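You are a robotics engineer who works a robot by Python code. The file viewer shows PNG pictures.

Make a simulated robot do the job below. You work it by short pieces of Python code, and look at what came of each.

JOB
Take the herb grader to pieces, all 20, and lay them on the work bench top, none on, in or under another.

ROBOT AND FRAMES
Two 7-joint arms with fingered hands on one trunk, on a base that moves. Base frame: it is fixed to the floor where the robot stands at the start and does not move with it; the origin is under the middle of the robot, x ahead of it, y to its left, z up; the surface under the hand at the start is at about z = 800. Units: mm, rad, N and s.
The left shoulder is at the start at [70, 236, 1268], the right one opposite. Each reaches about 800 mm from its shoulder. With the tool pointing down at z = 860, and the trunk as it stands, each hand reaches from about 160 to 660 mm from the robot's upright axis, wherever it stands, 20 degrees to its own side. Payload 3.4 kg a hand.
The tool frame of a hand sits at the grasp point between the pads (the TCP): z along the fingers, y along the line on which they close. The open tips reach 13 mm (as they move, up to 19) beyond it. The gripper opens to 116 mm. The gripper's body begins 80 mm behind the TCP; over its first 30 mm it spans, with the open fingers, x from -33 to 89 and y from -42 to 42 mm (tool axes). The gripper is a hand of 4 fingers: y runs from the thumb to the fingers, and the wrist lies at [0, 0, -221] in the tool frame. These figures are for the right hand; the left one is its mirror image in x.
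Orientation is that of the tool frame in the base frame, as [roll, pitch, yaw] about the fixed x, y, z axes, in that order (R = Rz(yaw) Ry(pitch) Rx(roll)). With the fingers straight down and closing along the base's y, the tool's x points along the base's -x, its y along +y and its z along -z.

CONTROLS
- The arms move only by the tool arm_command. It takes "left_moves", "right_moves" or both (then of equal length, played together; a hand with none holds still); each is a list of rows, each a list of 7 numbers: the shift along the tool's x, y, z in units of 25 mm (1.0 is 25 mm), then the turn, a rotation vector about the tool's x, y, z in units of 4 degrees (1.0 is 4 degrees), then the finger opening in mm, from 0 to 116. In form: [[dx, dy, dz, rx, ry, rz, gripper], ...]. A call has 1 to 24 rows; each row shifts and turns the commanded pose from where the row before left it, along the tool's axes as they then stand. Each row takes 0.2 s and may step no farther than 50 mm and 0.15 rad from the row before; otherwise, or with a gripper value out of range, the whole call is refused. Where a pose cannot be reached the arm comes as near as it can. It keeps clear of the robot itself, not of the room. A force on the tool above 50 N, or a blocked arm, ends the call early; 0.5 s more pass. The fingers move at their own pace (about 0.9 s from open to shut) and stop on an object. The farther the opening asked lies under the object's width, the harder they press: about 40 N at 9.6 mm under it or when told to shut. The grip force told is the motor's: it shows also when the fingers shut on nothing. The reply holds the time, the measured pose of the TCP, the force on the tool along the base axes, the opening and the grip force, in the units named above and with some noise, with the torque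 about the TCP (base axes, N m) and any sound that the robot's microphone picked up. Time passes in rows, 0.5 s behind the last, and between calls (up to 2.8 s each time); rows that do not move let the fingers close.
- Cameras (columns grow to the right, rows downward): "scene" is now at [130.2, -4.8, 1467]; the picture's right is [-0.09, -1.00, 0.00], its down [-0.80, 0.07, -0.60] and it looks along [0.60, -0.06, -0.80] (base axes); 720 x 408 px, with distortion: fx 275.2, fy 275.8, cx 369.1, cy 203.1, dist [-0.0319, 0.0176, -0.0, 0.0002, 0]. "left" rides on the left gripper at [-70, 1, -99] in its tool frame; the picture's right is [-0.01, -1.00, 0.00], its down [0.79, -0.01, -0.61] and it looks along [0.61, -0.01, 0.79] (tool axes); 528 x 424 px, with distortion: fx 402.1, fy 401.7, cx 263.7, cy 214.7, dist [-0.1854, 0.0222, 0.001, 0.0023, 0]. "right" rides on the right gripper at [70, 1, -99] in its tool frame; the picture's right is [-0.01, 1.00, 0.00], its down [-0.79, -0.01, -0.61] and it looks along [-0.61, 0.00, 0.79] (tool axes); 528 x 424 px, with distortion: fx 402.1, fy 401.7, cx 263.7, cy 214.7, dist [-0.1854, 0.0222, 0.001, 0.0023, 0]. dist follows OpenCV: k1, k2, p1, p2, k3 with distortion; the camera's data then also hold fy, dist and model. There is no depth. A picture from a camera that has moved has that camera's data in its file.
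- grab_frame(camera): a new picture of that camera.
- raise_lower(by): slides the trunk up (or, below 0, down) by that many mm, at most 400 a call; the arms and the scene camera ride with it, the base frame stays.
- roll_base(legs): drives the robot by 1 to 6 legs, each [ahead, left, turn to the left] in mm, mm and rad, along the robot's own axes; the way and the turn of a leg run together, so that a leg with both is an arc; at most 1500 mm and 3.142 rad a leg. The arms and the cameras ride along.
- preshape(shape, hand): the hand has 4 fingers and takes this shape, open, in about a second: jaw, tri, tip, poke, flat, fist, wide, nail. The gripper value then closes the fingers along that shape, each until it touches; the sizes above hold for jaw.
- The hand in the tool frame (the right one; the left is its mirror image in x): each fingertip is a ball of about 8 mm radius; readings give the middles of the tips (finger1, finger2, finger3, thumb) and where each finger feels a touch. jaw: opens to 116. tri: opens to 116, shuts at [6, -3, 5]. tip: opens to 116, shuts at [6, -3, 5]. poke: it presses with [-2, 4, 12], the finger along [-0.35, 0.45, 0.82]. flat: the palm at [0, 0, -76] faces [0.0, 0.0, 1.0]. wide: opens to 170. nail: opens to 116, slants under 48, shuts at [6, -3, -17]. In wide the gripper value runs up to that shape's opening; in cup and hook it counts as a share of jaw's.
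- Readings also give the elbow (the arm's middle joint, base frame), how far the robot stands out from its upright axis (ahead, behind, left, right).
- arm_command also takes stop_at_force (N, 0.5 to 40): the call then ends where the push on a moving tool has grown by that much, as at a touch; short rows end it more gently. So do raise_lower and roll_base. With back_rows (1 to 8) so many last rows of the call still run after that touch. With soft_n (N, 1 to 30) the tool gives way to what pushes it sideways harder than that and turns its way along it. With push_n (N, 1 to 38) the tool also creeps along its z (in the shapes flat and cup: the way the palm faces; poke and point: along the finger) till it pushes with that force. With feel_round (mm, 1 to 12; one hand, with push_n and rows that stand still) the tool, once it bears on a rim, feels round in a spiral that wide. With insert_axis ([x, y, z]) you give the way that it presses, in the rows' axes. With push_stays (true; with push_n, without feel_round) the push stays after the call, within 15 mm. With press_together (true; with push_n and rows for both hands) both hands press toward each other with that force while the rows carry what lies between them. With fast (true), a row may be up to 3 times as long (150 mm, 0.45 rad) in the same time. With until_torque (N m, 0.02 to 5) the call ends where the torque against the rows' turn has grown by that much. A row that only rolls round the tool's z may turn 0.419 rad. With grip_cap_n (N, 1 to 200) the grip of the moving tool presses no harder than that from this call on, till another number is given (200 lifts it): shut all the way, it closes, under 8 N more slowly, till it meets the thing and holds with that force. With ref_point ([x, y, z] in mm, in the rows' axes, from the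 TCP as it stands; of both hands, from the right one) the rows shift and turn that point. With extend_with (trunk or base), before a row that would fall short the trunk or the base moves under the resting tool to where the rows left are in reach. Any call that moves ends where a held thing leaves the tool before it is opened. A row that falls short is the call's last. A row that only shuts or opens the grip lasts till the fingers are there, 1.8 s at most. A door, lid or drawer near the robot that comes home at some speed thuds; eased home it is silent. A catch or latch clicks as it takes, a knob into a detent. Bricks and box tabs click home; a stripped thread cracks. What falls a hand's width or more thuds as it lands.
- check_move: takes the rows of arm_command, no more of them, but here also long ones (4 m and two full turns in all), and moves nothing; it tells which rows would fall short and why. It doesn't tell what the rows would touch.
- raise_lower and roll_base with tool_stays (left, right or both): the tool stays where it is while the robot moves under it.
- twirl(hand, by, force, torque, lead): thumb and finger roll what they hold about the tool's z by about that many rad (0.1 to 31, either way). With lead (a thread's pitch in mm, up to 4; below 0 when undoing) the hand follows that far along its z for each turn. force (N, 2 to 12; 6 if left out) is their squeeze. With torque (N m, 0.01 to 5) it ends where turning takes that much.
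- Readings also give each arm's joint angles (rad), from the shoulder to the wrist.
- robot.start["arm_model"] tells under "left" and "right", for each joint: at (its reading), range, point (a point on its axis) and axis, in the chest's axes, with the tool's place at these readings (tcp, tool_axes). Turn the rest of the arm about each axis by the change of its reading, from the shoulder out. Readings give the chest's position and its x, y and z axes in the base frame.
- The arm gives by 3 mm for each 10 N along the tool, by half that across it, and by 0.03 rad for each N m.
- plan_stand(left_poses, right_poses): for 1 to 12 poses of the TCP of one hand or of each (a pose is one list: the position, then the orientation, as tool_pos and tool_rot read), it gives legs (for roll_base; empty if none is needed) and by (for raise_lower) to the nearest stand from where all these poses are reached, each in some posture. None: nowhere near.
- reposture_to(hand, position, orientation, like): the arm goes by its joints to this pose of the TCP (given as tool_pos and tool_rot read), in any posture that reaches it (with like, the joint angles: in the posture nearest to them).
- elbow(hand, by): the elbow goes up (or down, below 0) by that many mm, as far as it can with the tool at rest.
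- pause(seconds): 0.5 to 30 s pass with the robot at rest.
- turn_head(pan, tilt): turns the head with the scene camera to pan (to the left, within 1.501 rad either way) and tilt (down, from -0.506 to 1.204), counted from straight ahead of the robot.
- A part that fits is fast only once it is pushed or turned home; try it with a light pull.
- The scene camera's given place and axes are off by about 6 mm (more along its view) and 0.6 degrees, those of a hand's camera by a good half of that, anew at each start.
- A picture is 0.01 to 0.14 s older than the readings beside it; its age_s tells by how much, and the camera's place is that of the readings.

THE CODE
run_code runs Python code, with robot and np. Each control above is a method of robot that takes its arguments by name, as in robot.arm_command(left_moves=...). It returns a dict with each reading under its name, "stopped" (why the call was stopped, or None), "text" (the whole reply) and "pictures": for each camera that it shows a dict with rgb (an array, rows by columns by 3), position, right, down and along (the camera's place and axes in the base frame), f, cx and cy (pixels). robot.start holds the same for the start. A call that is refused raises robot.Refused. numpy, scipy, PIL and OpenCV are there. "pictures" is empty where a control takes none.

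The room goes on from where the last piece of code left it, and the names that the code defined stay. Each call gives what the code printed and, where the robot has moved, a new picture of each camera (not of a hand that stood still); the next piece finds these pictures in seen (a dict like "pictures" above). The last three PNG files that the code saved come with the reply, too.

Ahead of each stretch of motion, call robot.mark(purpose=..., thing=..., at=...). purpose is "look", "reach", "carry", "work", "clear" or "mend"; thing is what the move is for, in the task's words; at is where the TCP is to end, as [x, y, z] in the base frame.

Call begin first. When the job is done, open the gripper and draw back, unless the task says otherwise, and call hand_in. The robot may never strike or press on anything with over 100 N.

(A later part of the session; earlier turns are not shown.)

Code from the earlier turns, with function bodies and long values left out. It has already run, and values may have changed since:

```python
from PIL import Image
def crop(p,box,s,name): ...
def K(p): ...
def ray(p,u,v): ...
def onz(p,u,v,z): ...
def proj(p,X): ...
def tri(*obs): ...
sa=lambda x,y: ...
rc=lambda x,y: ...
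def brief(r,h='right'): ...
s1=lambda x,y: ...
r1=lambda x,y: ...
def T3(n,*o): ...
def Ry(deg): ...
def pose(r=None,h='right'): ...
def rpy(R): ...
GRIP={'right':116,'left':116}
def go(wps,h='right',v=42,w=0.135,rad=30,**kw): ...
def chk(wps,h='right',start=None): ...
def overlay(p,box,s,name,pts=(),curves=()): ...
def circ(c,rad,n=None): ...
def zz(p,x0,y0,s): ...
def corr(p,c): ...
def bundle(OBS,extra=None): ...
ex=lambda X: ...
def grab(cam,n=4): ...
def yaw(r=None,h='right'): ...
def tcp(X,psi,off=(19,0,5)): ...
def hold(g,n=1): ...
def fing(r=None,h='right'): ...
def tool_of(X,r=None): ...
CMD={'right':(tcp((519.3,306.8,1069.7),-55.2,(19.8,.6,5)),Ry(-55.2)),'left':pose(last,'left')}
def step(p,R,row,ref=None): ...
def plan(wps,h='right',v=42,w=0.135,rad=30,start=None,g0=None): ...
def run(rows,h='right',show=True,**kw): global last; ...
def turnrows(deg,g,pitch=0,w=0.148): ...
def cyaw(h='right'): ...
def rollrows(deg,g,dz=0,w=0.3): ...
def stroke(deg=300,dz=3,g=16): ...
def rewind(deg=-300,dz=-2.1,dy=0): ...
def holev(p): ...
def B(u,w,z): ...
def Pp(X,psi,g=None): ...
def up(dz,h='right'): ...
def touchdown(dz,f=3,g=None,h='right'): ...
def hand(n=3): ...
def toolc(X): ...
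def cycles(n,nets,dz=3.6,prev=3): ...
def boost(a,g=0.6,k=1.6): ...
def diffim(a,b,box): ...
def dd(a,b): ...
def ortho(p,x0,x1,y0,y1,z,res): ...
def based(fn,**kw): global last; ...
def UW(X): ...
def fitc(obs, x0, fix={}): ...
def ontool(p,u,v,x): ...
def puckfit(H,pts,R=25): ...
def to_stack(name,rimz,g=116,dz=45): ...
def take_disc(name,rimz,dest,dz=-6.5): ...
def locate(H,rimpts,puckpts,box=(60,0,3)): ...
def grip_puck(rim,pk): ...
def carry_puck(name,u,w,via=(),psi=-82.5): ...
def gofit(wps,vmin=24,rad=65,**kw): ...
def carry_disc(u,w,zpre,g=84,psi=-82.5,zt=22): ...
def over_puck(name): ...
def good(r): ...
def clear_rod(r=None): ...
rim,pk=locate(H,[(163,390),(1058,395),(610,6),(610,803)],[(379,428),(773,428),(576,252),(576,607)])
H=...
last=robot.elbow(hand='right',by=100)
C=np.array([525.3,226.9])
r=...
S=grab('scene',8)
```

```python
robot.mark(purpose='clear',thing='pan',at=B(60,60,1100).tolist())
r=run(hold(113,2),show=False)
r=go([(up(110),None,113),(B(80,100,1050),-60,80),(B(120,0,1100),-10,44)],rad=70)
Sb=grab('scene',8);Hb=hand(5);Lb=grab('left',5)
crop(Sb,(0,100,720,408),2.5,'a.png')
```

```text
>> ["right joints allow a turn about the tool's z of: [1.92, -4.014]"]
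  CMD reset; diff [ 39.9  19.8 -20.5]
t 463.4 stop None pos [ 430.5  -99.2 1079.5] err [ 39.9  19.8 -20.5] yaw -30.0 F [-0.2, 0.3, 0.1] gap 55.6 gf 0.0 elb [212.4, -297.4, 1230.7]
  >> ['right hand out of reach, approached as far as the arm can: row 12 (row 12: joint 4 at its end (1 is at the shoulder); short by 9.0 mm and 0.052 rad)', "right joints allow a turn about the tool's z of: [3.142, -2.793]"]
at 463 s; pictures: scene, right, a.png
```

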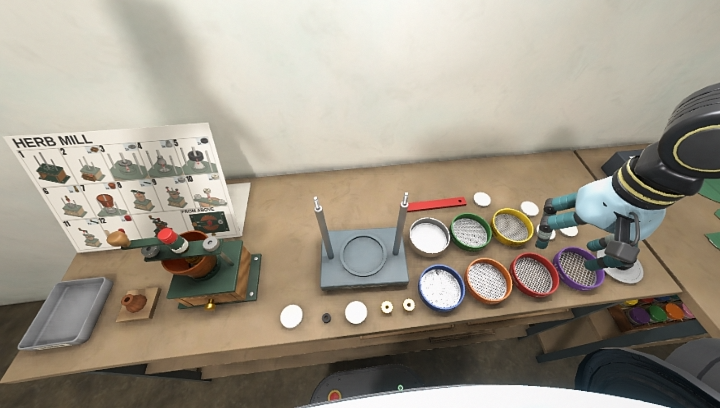

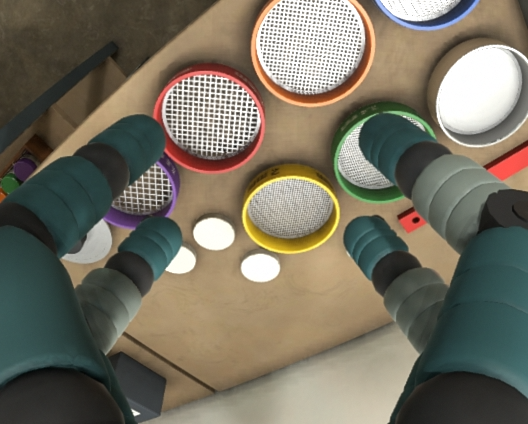

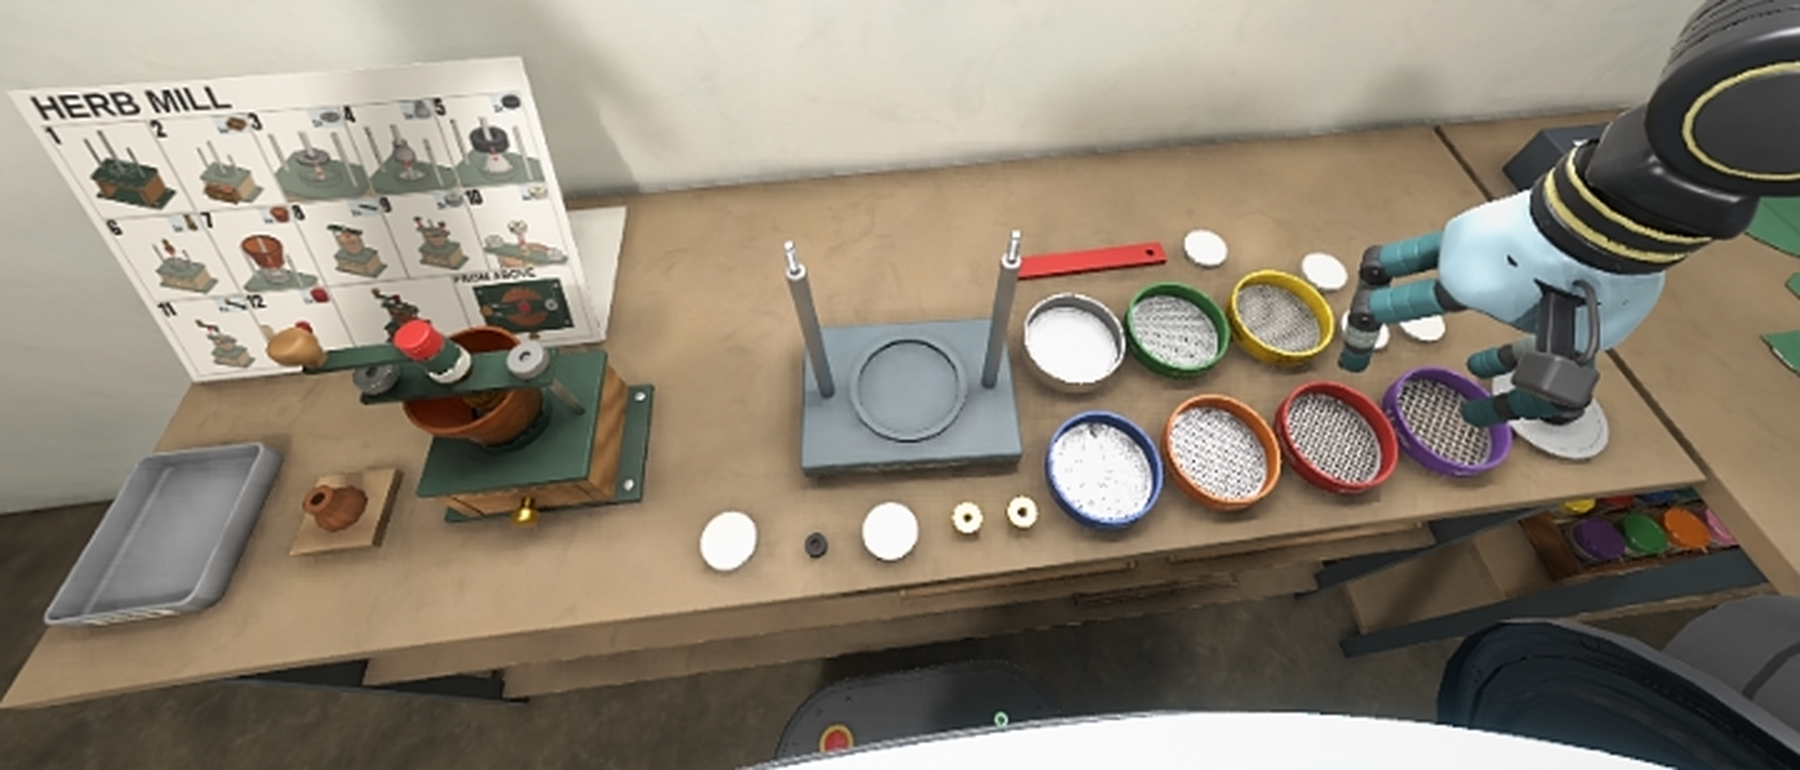

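```python
robot.mark(purpose='mend',thing='right spacer',at=[-115,-168,1080])
r=based(robot.roll_base,legs=[[-550,0,0]])
Sc=grab('scene',10);Hc=hand(6);Lc2=grab('left',6)
Image.fromarray(boost(Sc['rgb'][130:408,130:630],.7,1.8)).resize((1750,973),Image.LANCZOS).save('a.png')
Image.fromarray(boost(Hc['rgb'],.7,1.5)).resize((1320,1060),Image.LANCZOS).save('b.png')
```

```text
right [-3.6 -0.8  2.3] left [-1.5 -2.2  2.4] base [-438.7, 129.6, 0.13] stop None chest [-438.9, 129.7, 1265.6] []
at 467 s; pictures: scene, right, left, a.png, b.png
```

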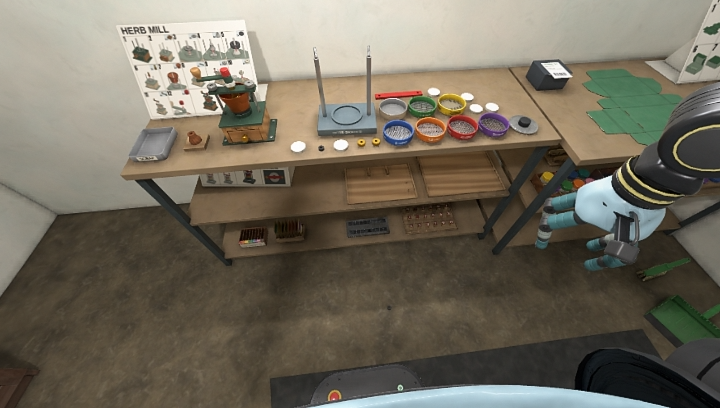

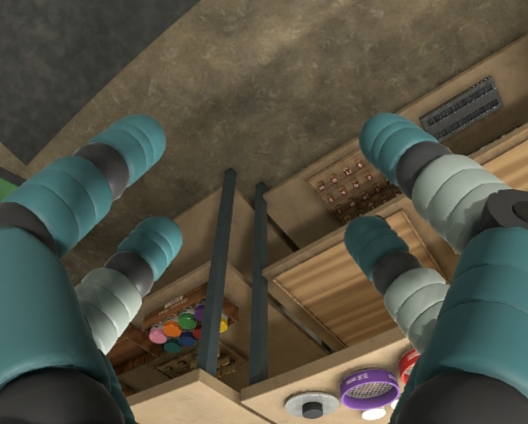

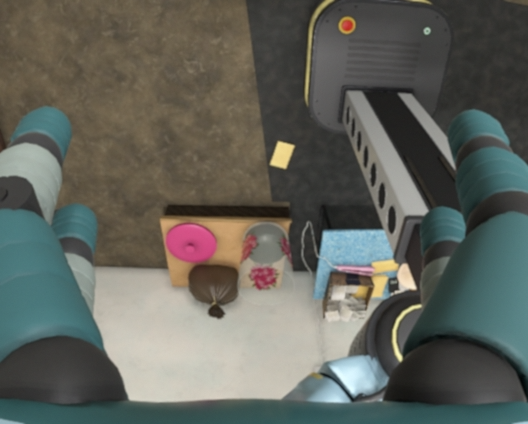

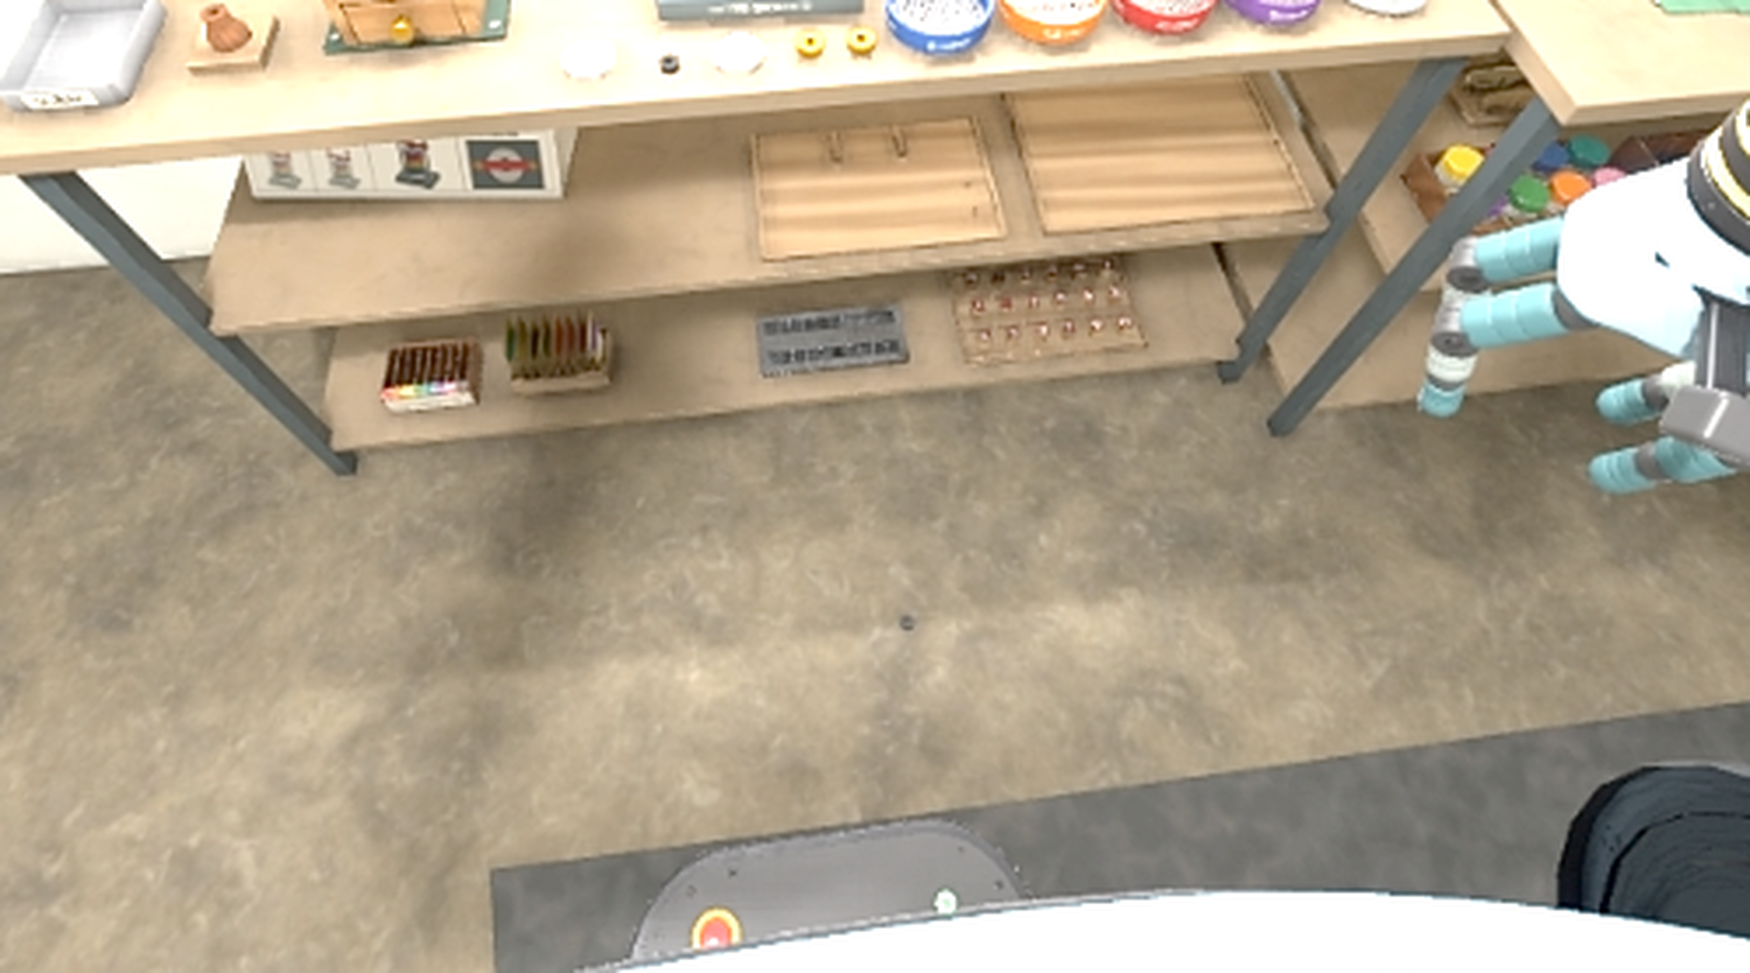

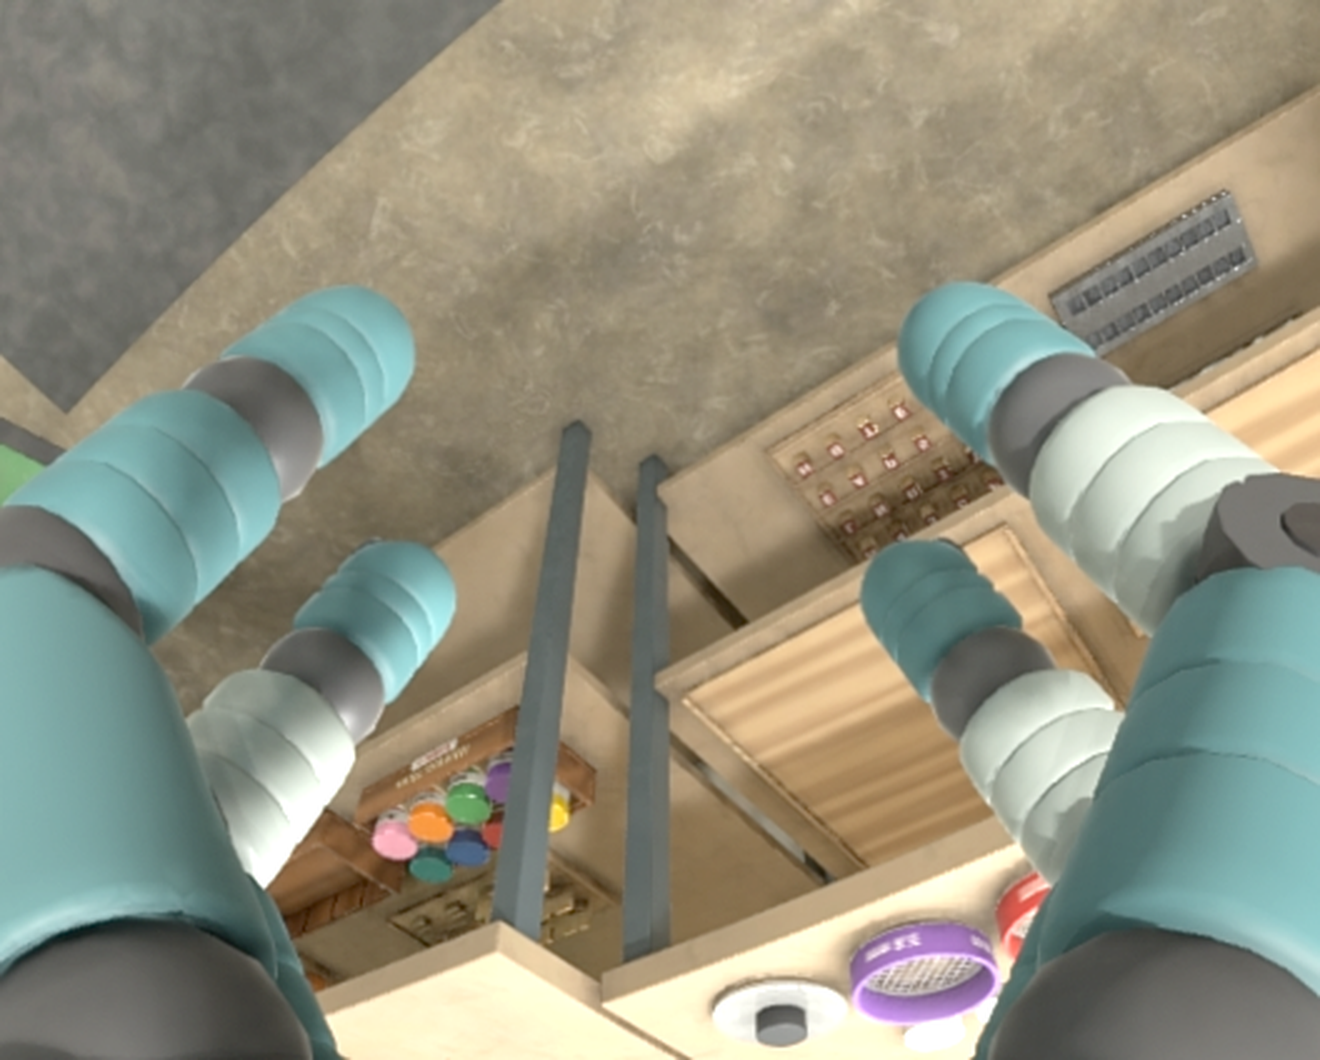

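```python
X=onz(Sc,130+907.5/3.5-.5,130+622/3.5-.5,6);print(X)
for psi in (7,-30,-60):
    print(psi,robot.plan_stand(right_poses=[[*tcp((*X[:2],8),psi).tolist(),*rpy(Ry(psi))],[*tcp((*X[:2],150),psi).tolist(),*rpy(Ry(psi))]])['text'])
print(last['trunk travel left (down, up)'],CMD['right'][0],last['left_tool_pos'])
```

```text
[56.9 38.2  6. ]
7 legs: [[150.0, 0.0, 0.0]]
by: -700.0
-30 legs: [[150.0, 0.0, 0.0]]
by: -700.0
-60 legs: [[150.0, 0.0, 0.0]]
by: -700.0
[-769.0, 171.0] [-116.4 -168.7 1080.2] [-188.7, 531.9, 1349.7]
at 467 s; pictures: scene
```

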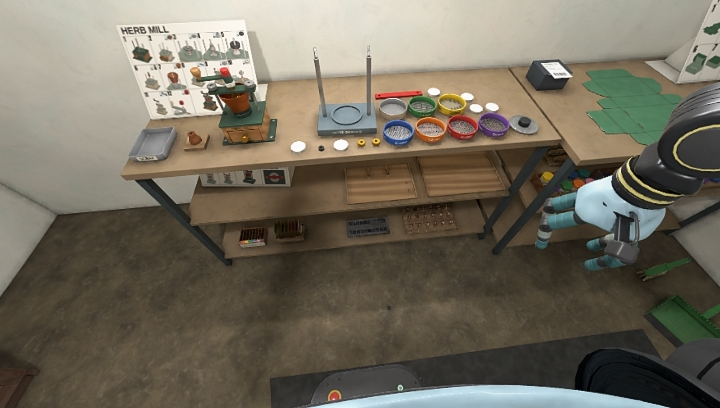

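```python
robot.mark(purpose='mend',thing='right spacer',at=[76,40,15])
r=based(robot.raise_lower,by=-375)
Sd=grab('scene',8)
r=based(robot.raise_lower,by=-370)
Se=grab('scene',8)
X=onz(Sc,130+907.5/3.5-.5,130+622/3.5-.5,6)
overlay(Se,(300,130,500,290),5,'a.png',[X],[])
crop(Sd,(120,0,400,150),6,'b.png')
print(CMD['right'][0],last['trunk travel left (down, up)'])
```

```text
right [-2.6 -0.7  4.8] left [-1.8 -2.6  3.4] base [-438.7, 129.6, 0.13] stop None chest [-439.6, 129.9, 890.6] []
right [-1.3  0.7  2.9] left [-2.3 -0.2  4.2] base [-438.7, 129.6, 0.13] stop None chest [-439.9, 127.1, 520.2] []
[-117.6 -168.7  337.5] [-24.0, 916.0]
at 478 s; pictures: scene, right, left, a.png, b.png
```

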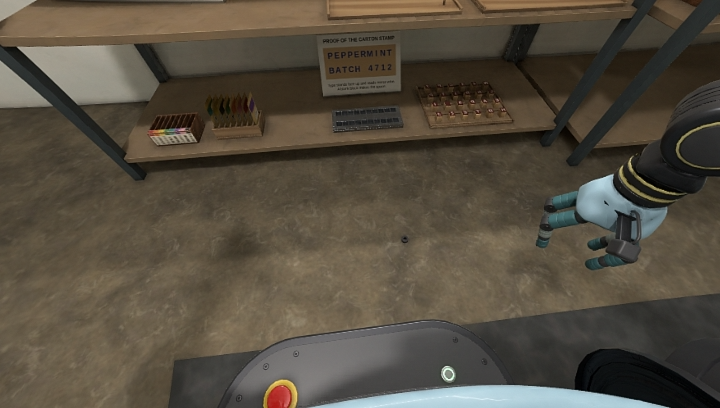

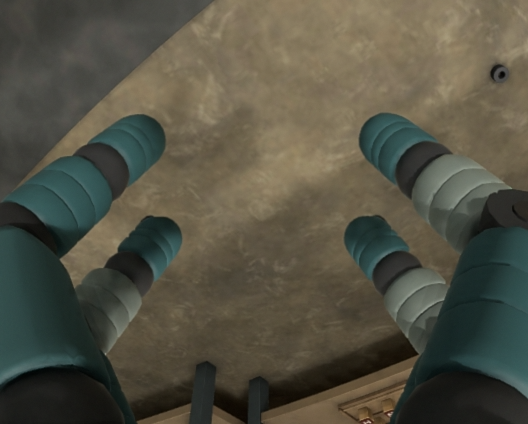

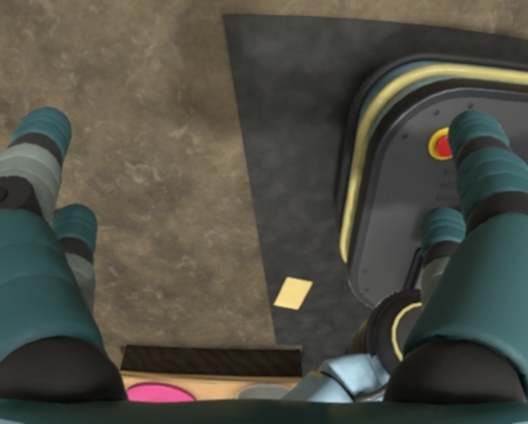

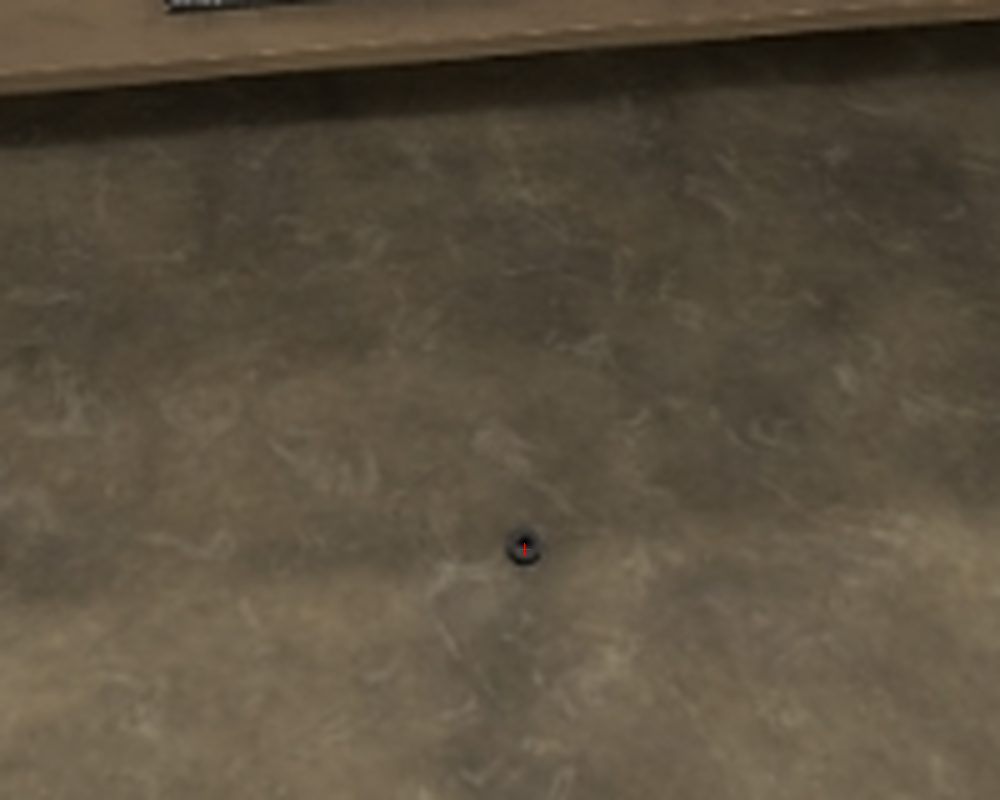

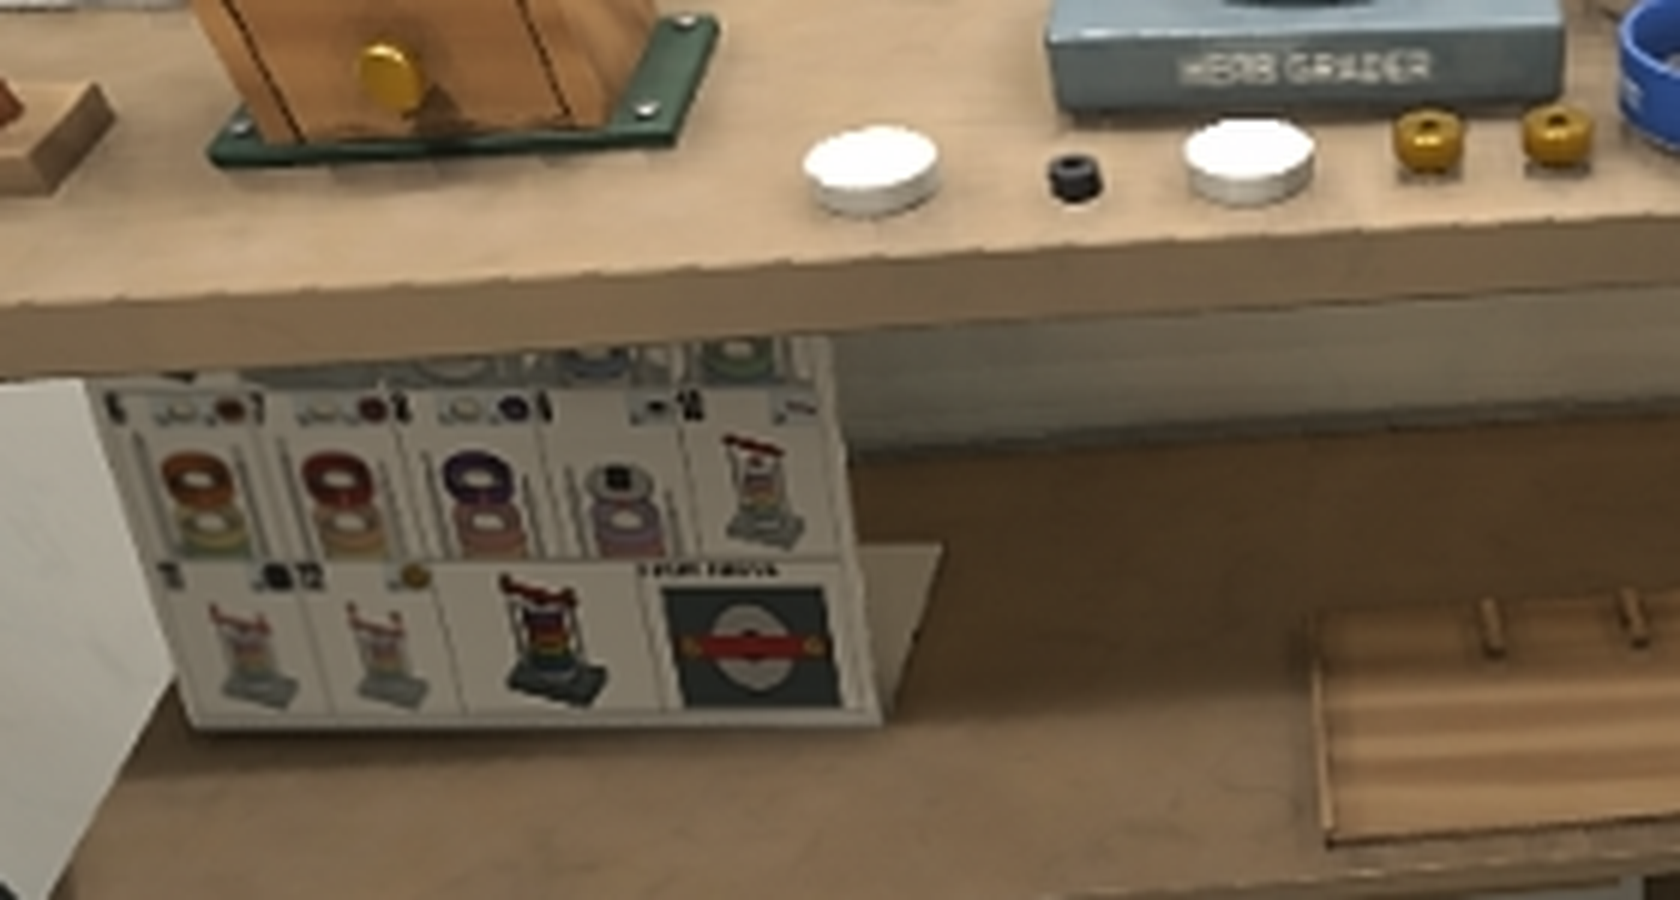

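```python
H=hand();print(onz(H,499.5,73,8),onz(Se,404.3,239.3,8))
SP=np.array([57.,38.])
last=robot.preshape(shape='nail',hand='right');GRIP['right']=last['right_finger_gap'];print(last['right_finger_gap'],last['right_fingertips'])
PSI=-10
r=go([(tcp((*SP,150),PSI),PSI,32),(tcp((*SP,45),PSI),PSI,32)],rad=60,v=36);fing()
H=hand(5);overlay(H,(130,20,400,290),4,'a.png',[],[circ((*SP,10),10),circ((*SP,0),10)])
S=grab('scene');crop(S,(340,130,480,270),7,'b.png')
```

```text
[61.2 36.9  8. ] [56.2 38.9  8. ]
115.4 [[19.6, 64.1, 4.8], [-19.5, 64.4, 4.8], [-18.0, -64.8, 5.3], [18.1, -64.8, 4.9]]
t 482.5 stop None pos [77.1 34.4 48.9] err [ 1.4 -0.3 -1.1] yaw -10.2 F [0.1, -0.2, 0.2] gap 31.8 gf 0.0 elb [-81.3, -157.0, 445.7]
  >> ["right joints allow a turn about the tool's z of: [3.316, -2.618]"]
  tips [[18.8, 24.5, -17.9], [-19.6, 24.1, -17.0], [-19.4, -23.6, -18.0], [17.7, -23.9, -16.2]] touch None M [0.02, 0.05, -0.02] meanF None
at 483 s; pictures: scene, right, a.png, b.png
```

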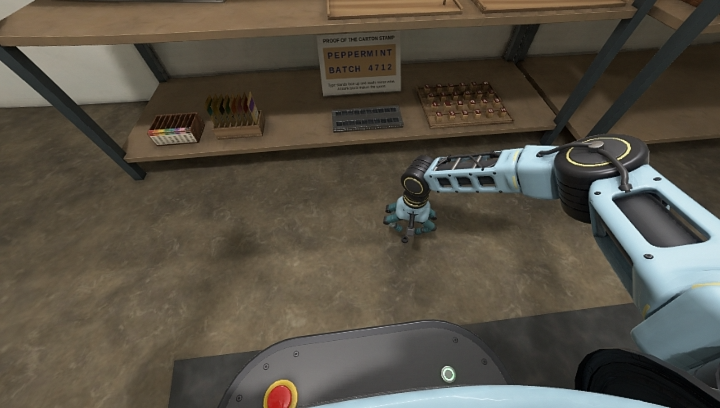

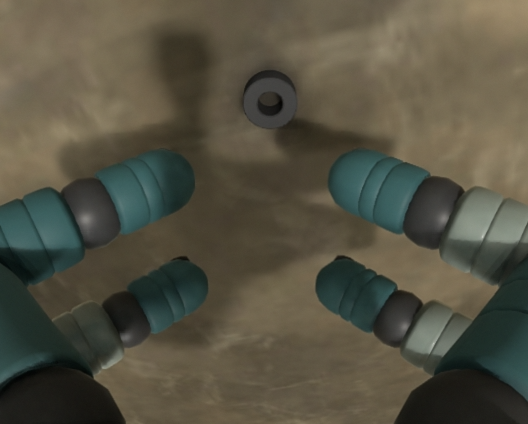

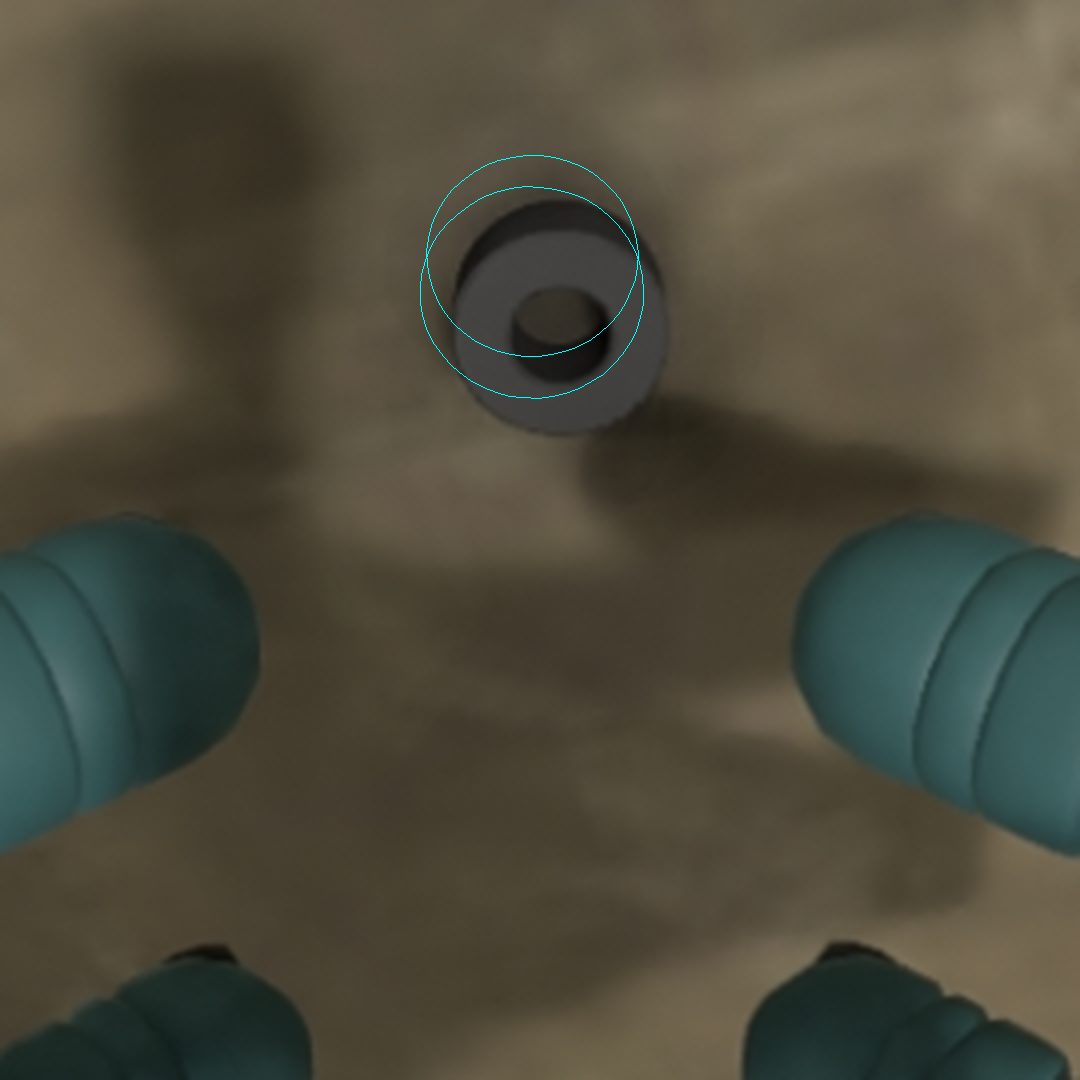

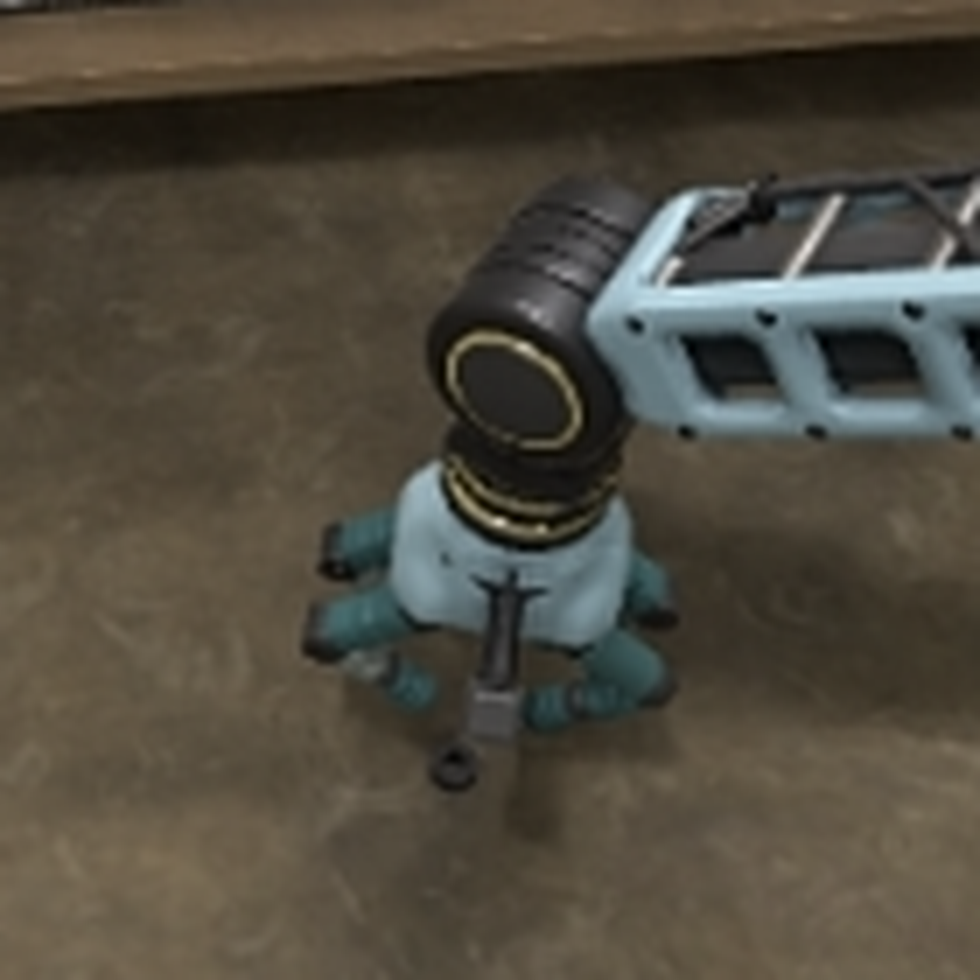

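```python
f=zz(H,130,20,4)
sp,e=fitc([f(453,333),f(668,333),f(561,229),f(561,436)],(*SP,10,10),{3:10});print(sp,e)
sp2,e=fitc([f(453,333),f(668,333),f(561,229),f(561,436)],(*SP,10,10),{2:8});print(sp2,e)
SP=(sp[:2]+sp2[:2])/2
OFFN=(18.5,0,-17)
r=go([(tcp((*SP,24),PSI,OFFN),PSI,32)],v=14);fing()
H=hand(5);overlay(H,(160,60,370,260),5,'a.png',[],[circ((*SP,7),10),circ((*SP,-3),10)])
```

```text
[61.9 39.6  8.4 10. ] 0.1507869330206031
[62.  39.6  8.  10. ] 0.1530724595161388
t 483.9 stop None pos [80.8 35.1  7.1] err [ 0.6 -1.3  0.1] yaw -10.1 F [0.1, 0.6, -0.1] gap 31.8 gf 0.2 elb [-92.9, -135.5, 414.0]
  >> ["right joints allow a turn about the tool's z of: [3.491, -2.443]"]
  tips [[18.8, 24.5, -17.9], [-19.6, 24.1, -17.0], [-19.4, -23.6, -18.0], [17.7, -23.9, -16.2]] touch None M [-0.04, 0.05, 0.04] meanF None
at 484 s; pictures: scene, right, a.png
```

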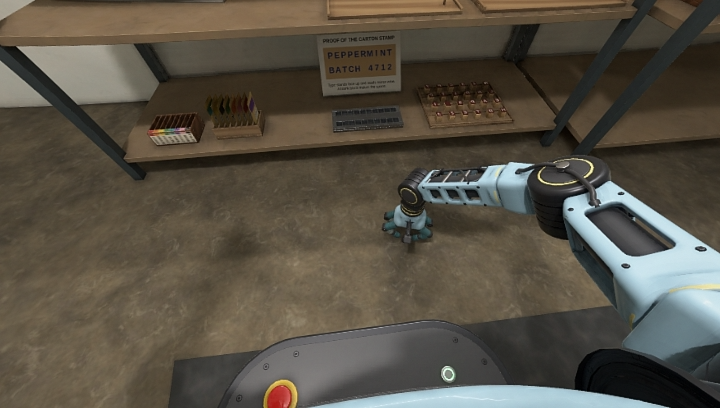

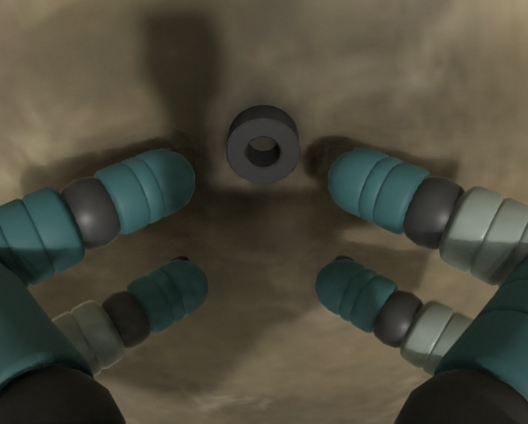

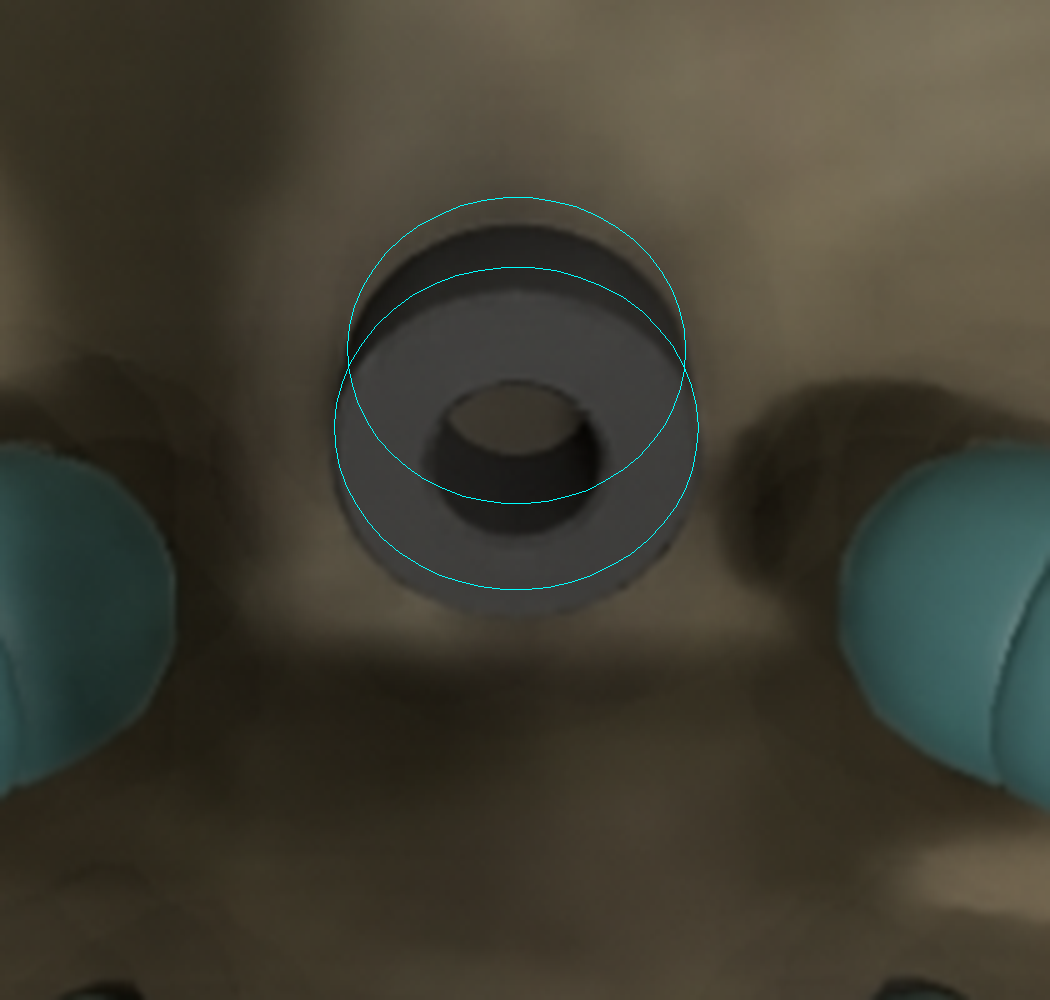

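```python
f=zz(H,160,60,5)
sp,e=fitc([f(331,450),f(702,450),f(516,289),f(516,618)],(*SP,10,10),{3:10});print(sp,toolc(sp[:3]),e)
P_,R_=CMD['right']
for uv in [(363,182.5),(161,182.5),(343,285),(180,286)]:
    print(uv,toolc(onz(H,*uv,P_[2]+17.2)))
```

```text
[61.9 39.6 10.  10. ] [18.7  0.1 -3. ] 0.03296319464265096
(363, 182.5) [ 17.8  24.5 -17.2]
(161, 182.5) [ 18.4 -24.6 -17.2]
(343, 285) [-18.5  23.7 -17.2]
(180, 286) [-18.4 -25.1 -17.2]
at 484 s; pictures: none, as the robot has not moved
```

```python
r=go([(tcp((*sp[:2],13),PSI,(18.2,0,-17)),PSI,32)],v=5,stop_at_force=3)
r=run(hold(32,8),push_n=3);fing()
H1=hand();crop(H1,(140,80,390,300),4,'a.png')
r=run(hold(0,1)+hold(0,4),push_n=3,grip_cap_n=5);fing()
H2=hand();crop(H2,(140,80,390,300),4,'b.png')
```

```text
t 485.1 stop None pos [80.5 35.5 -4.4] err [ 0.6 -0.9 -0.4] yaw -10.2 F [0.2, -0.2, -0.4] gap 31.8 gf 0.1 elb [-90.5, -129.9, 408.1]
  >> ["right joints allow a turn about the tool's z of: [3.491, -2.443]"]
  CMD reset; diff [ 0.6 -1.1 -4.8]
t 487.4 stop None pos [80.6 35.2 -8.9] err [ 0.6 -1.1 -4.8] yaw -10.2 F [-1.0, -1.6, 3.3] gap 31.9 gf 0.0 elb [-91.0, -122.7, 405.5]
  >> ["right joints allow a turn about the tool's z of: [3.491, -2.443]"]
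  tips [[18.8, 24.5, -17.9], [-19.0, 23.9, -18.5], [-19.4, -23.6, -18.0], [19.0, -24.0, -18.8]] touch [[19.4, 23.0, -7.5], None, [-17.1, -22.9, -8.3], [19.4, -22.5, -8.1]] M [-0.02, -0.05, -0.04] meanF [-0.39, 0.03, 2.12]
  CMD reset; diff [ 0.2  0.4 -0.1]
t 489.0 stop None pos [80.8 35.6 -9. ] err [ 0.2  0.4 -0.1] yaw -10.2 F [0.4, -0.8, 0.1] gap 11.5 gf 4.9 elb [-91.0, -122.7, 405.5]
  >> ["right joints allow a turn about the tool's z of: [3.491, -2.443]"]
  tips [[19.2, 17.9, -18.8], [-19.5, 7.3, -17.8], [-18.9, -6.8, -18.1], [18.2, -15.9, -18.3]] touch [[19.2, 11.1, -16.3], None, None, [17.6, -9.6, -16.9]] M [0.01, 0.0, 0.0] meanF [0.14, 0.06, 2.17]
at 489 s; pictures: scene, right, a.png, b.png
```

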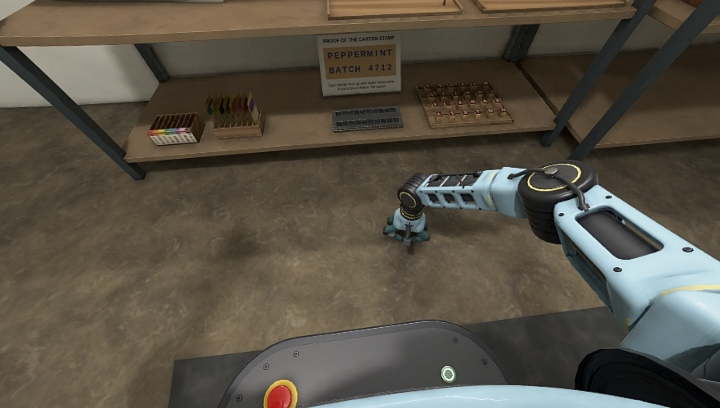

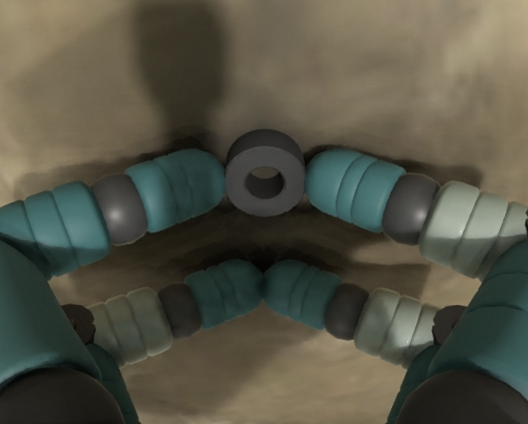

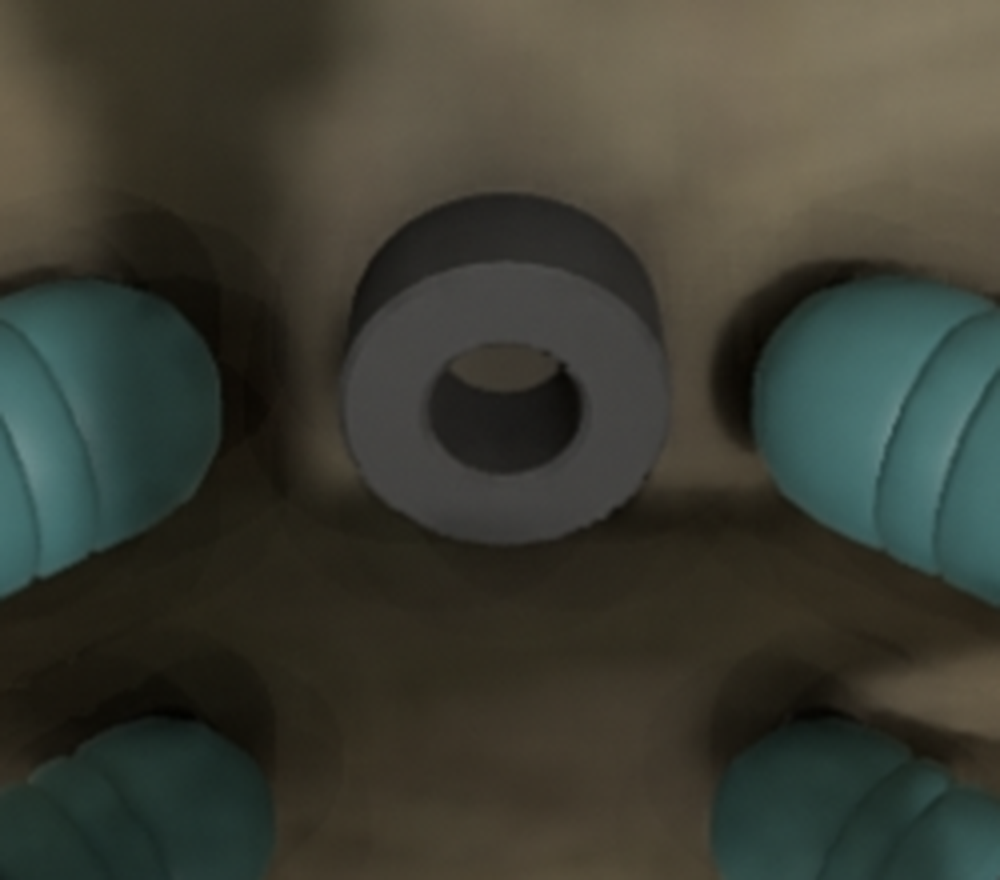

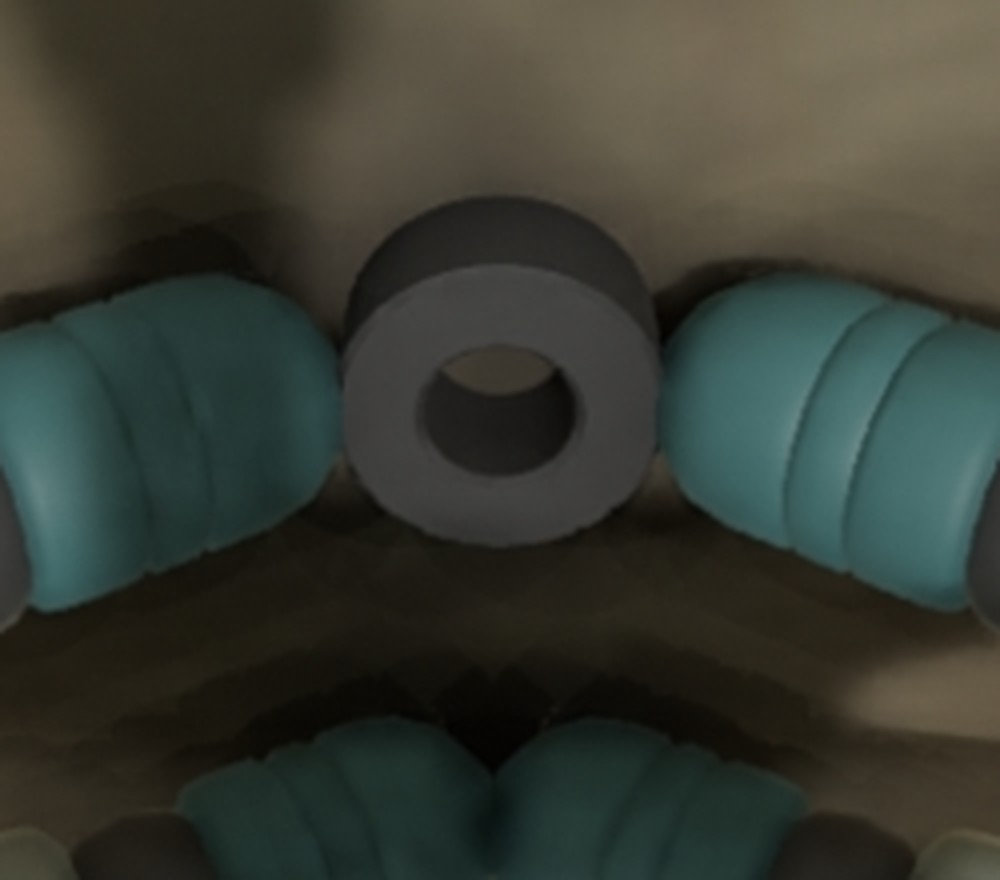

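```python
r=go([(up(48),None,0)],v=8,grip_cap_n=5);fing()
H3=hand();crop(H3,(140,80,390,300),4,'a.png')
```

```text
t 491.3 stop None pos [80.5 36.6 39. ] err [-0.3  1.   0. ] yaw -10.2 F [0.2, -0.6, 0.4] gap 10.1 gf 5.0 elb [-80.6, -151.3, 436.4]
  >> ["right joints allow a turn about the tool's z of: [3.316, -2.443]"]
  tips [[19.3, 16.9, -17.9], [-19.5, 7.3, -17.8], [-19.0, -6.6, -18.0], [18.2, -15.9, -18.3]] touch [[17.3, 11.6, -18.9], None, None, [18.2, -8.7, -18.2]] M [0.03, -0.04, -0.01] meanF None
at 491 s; pictures: scene, right, a.png
```

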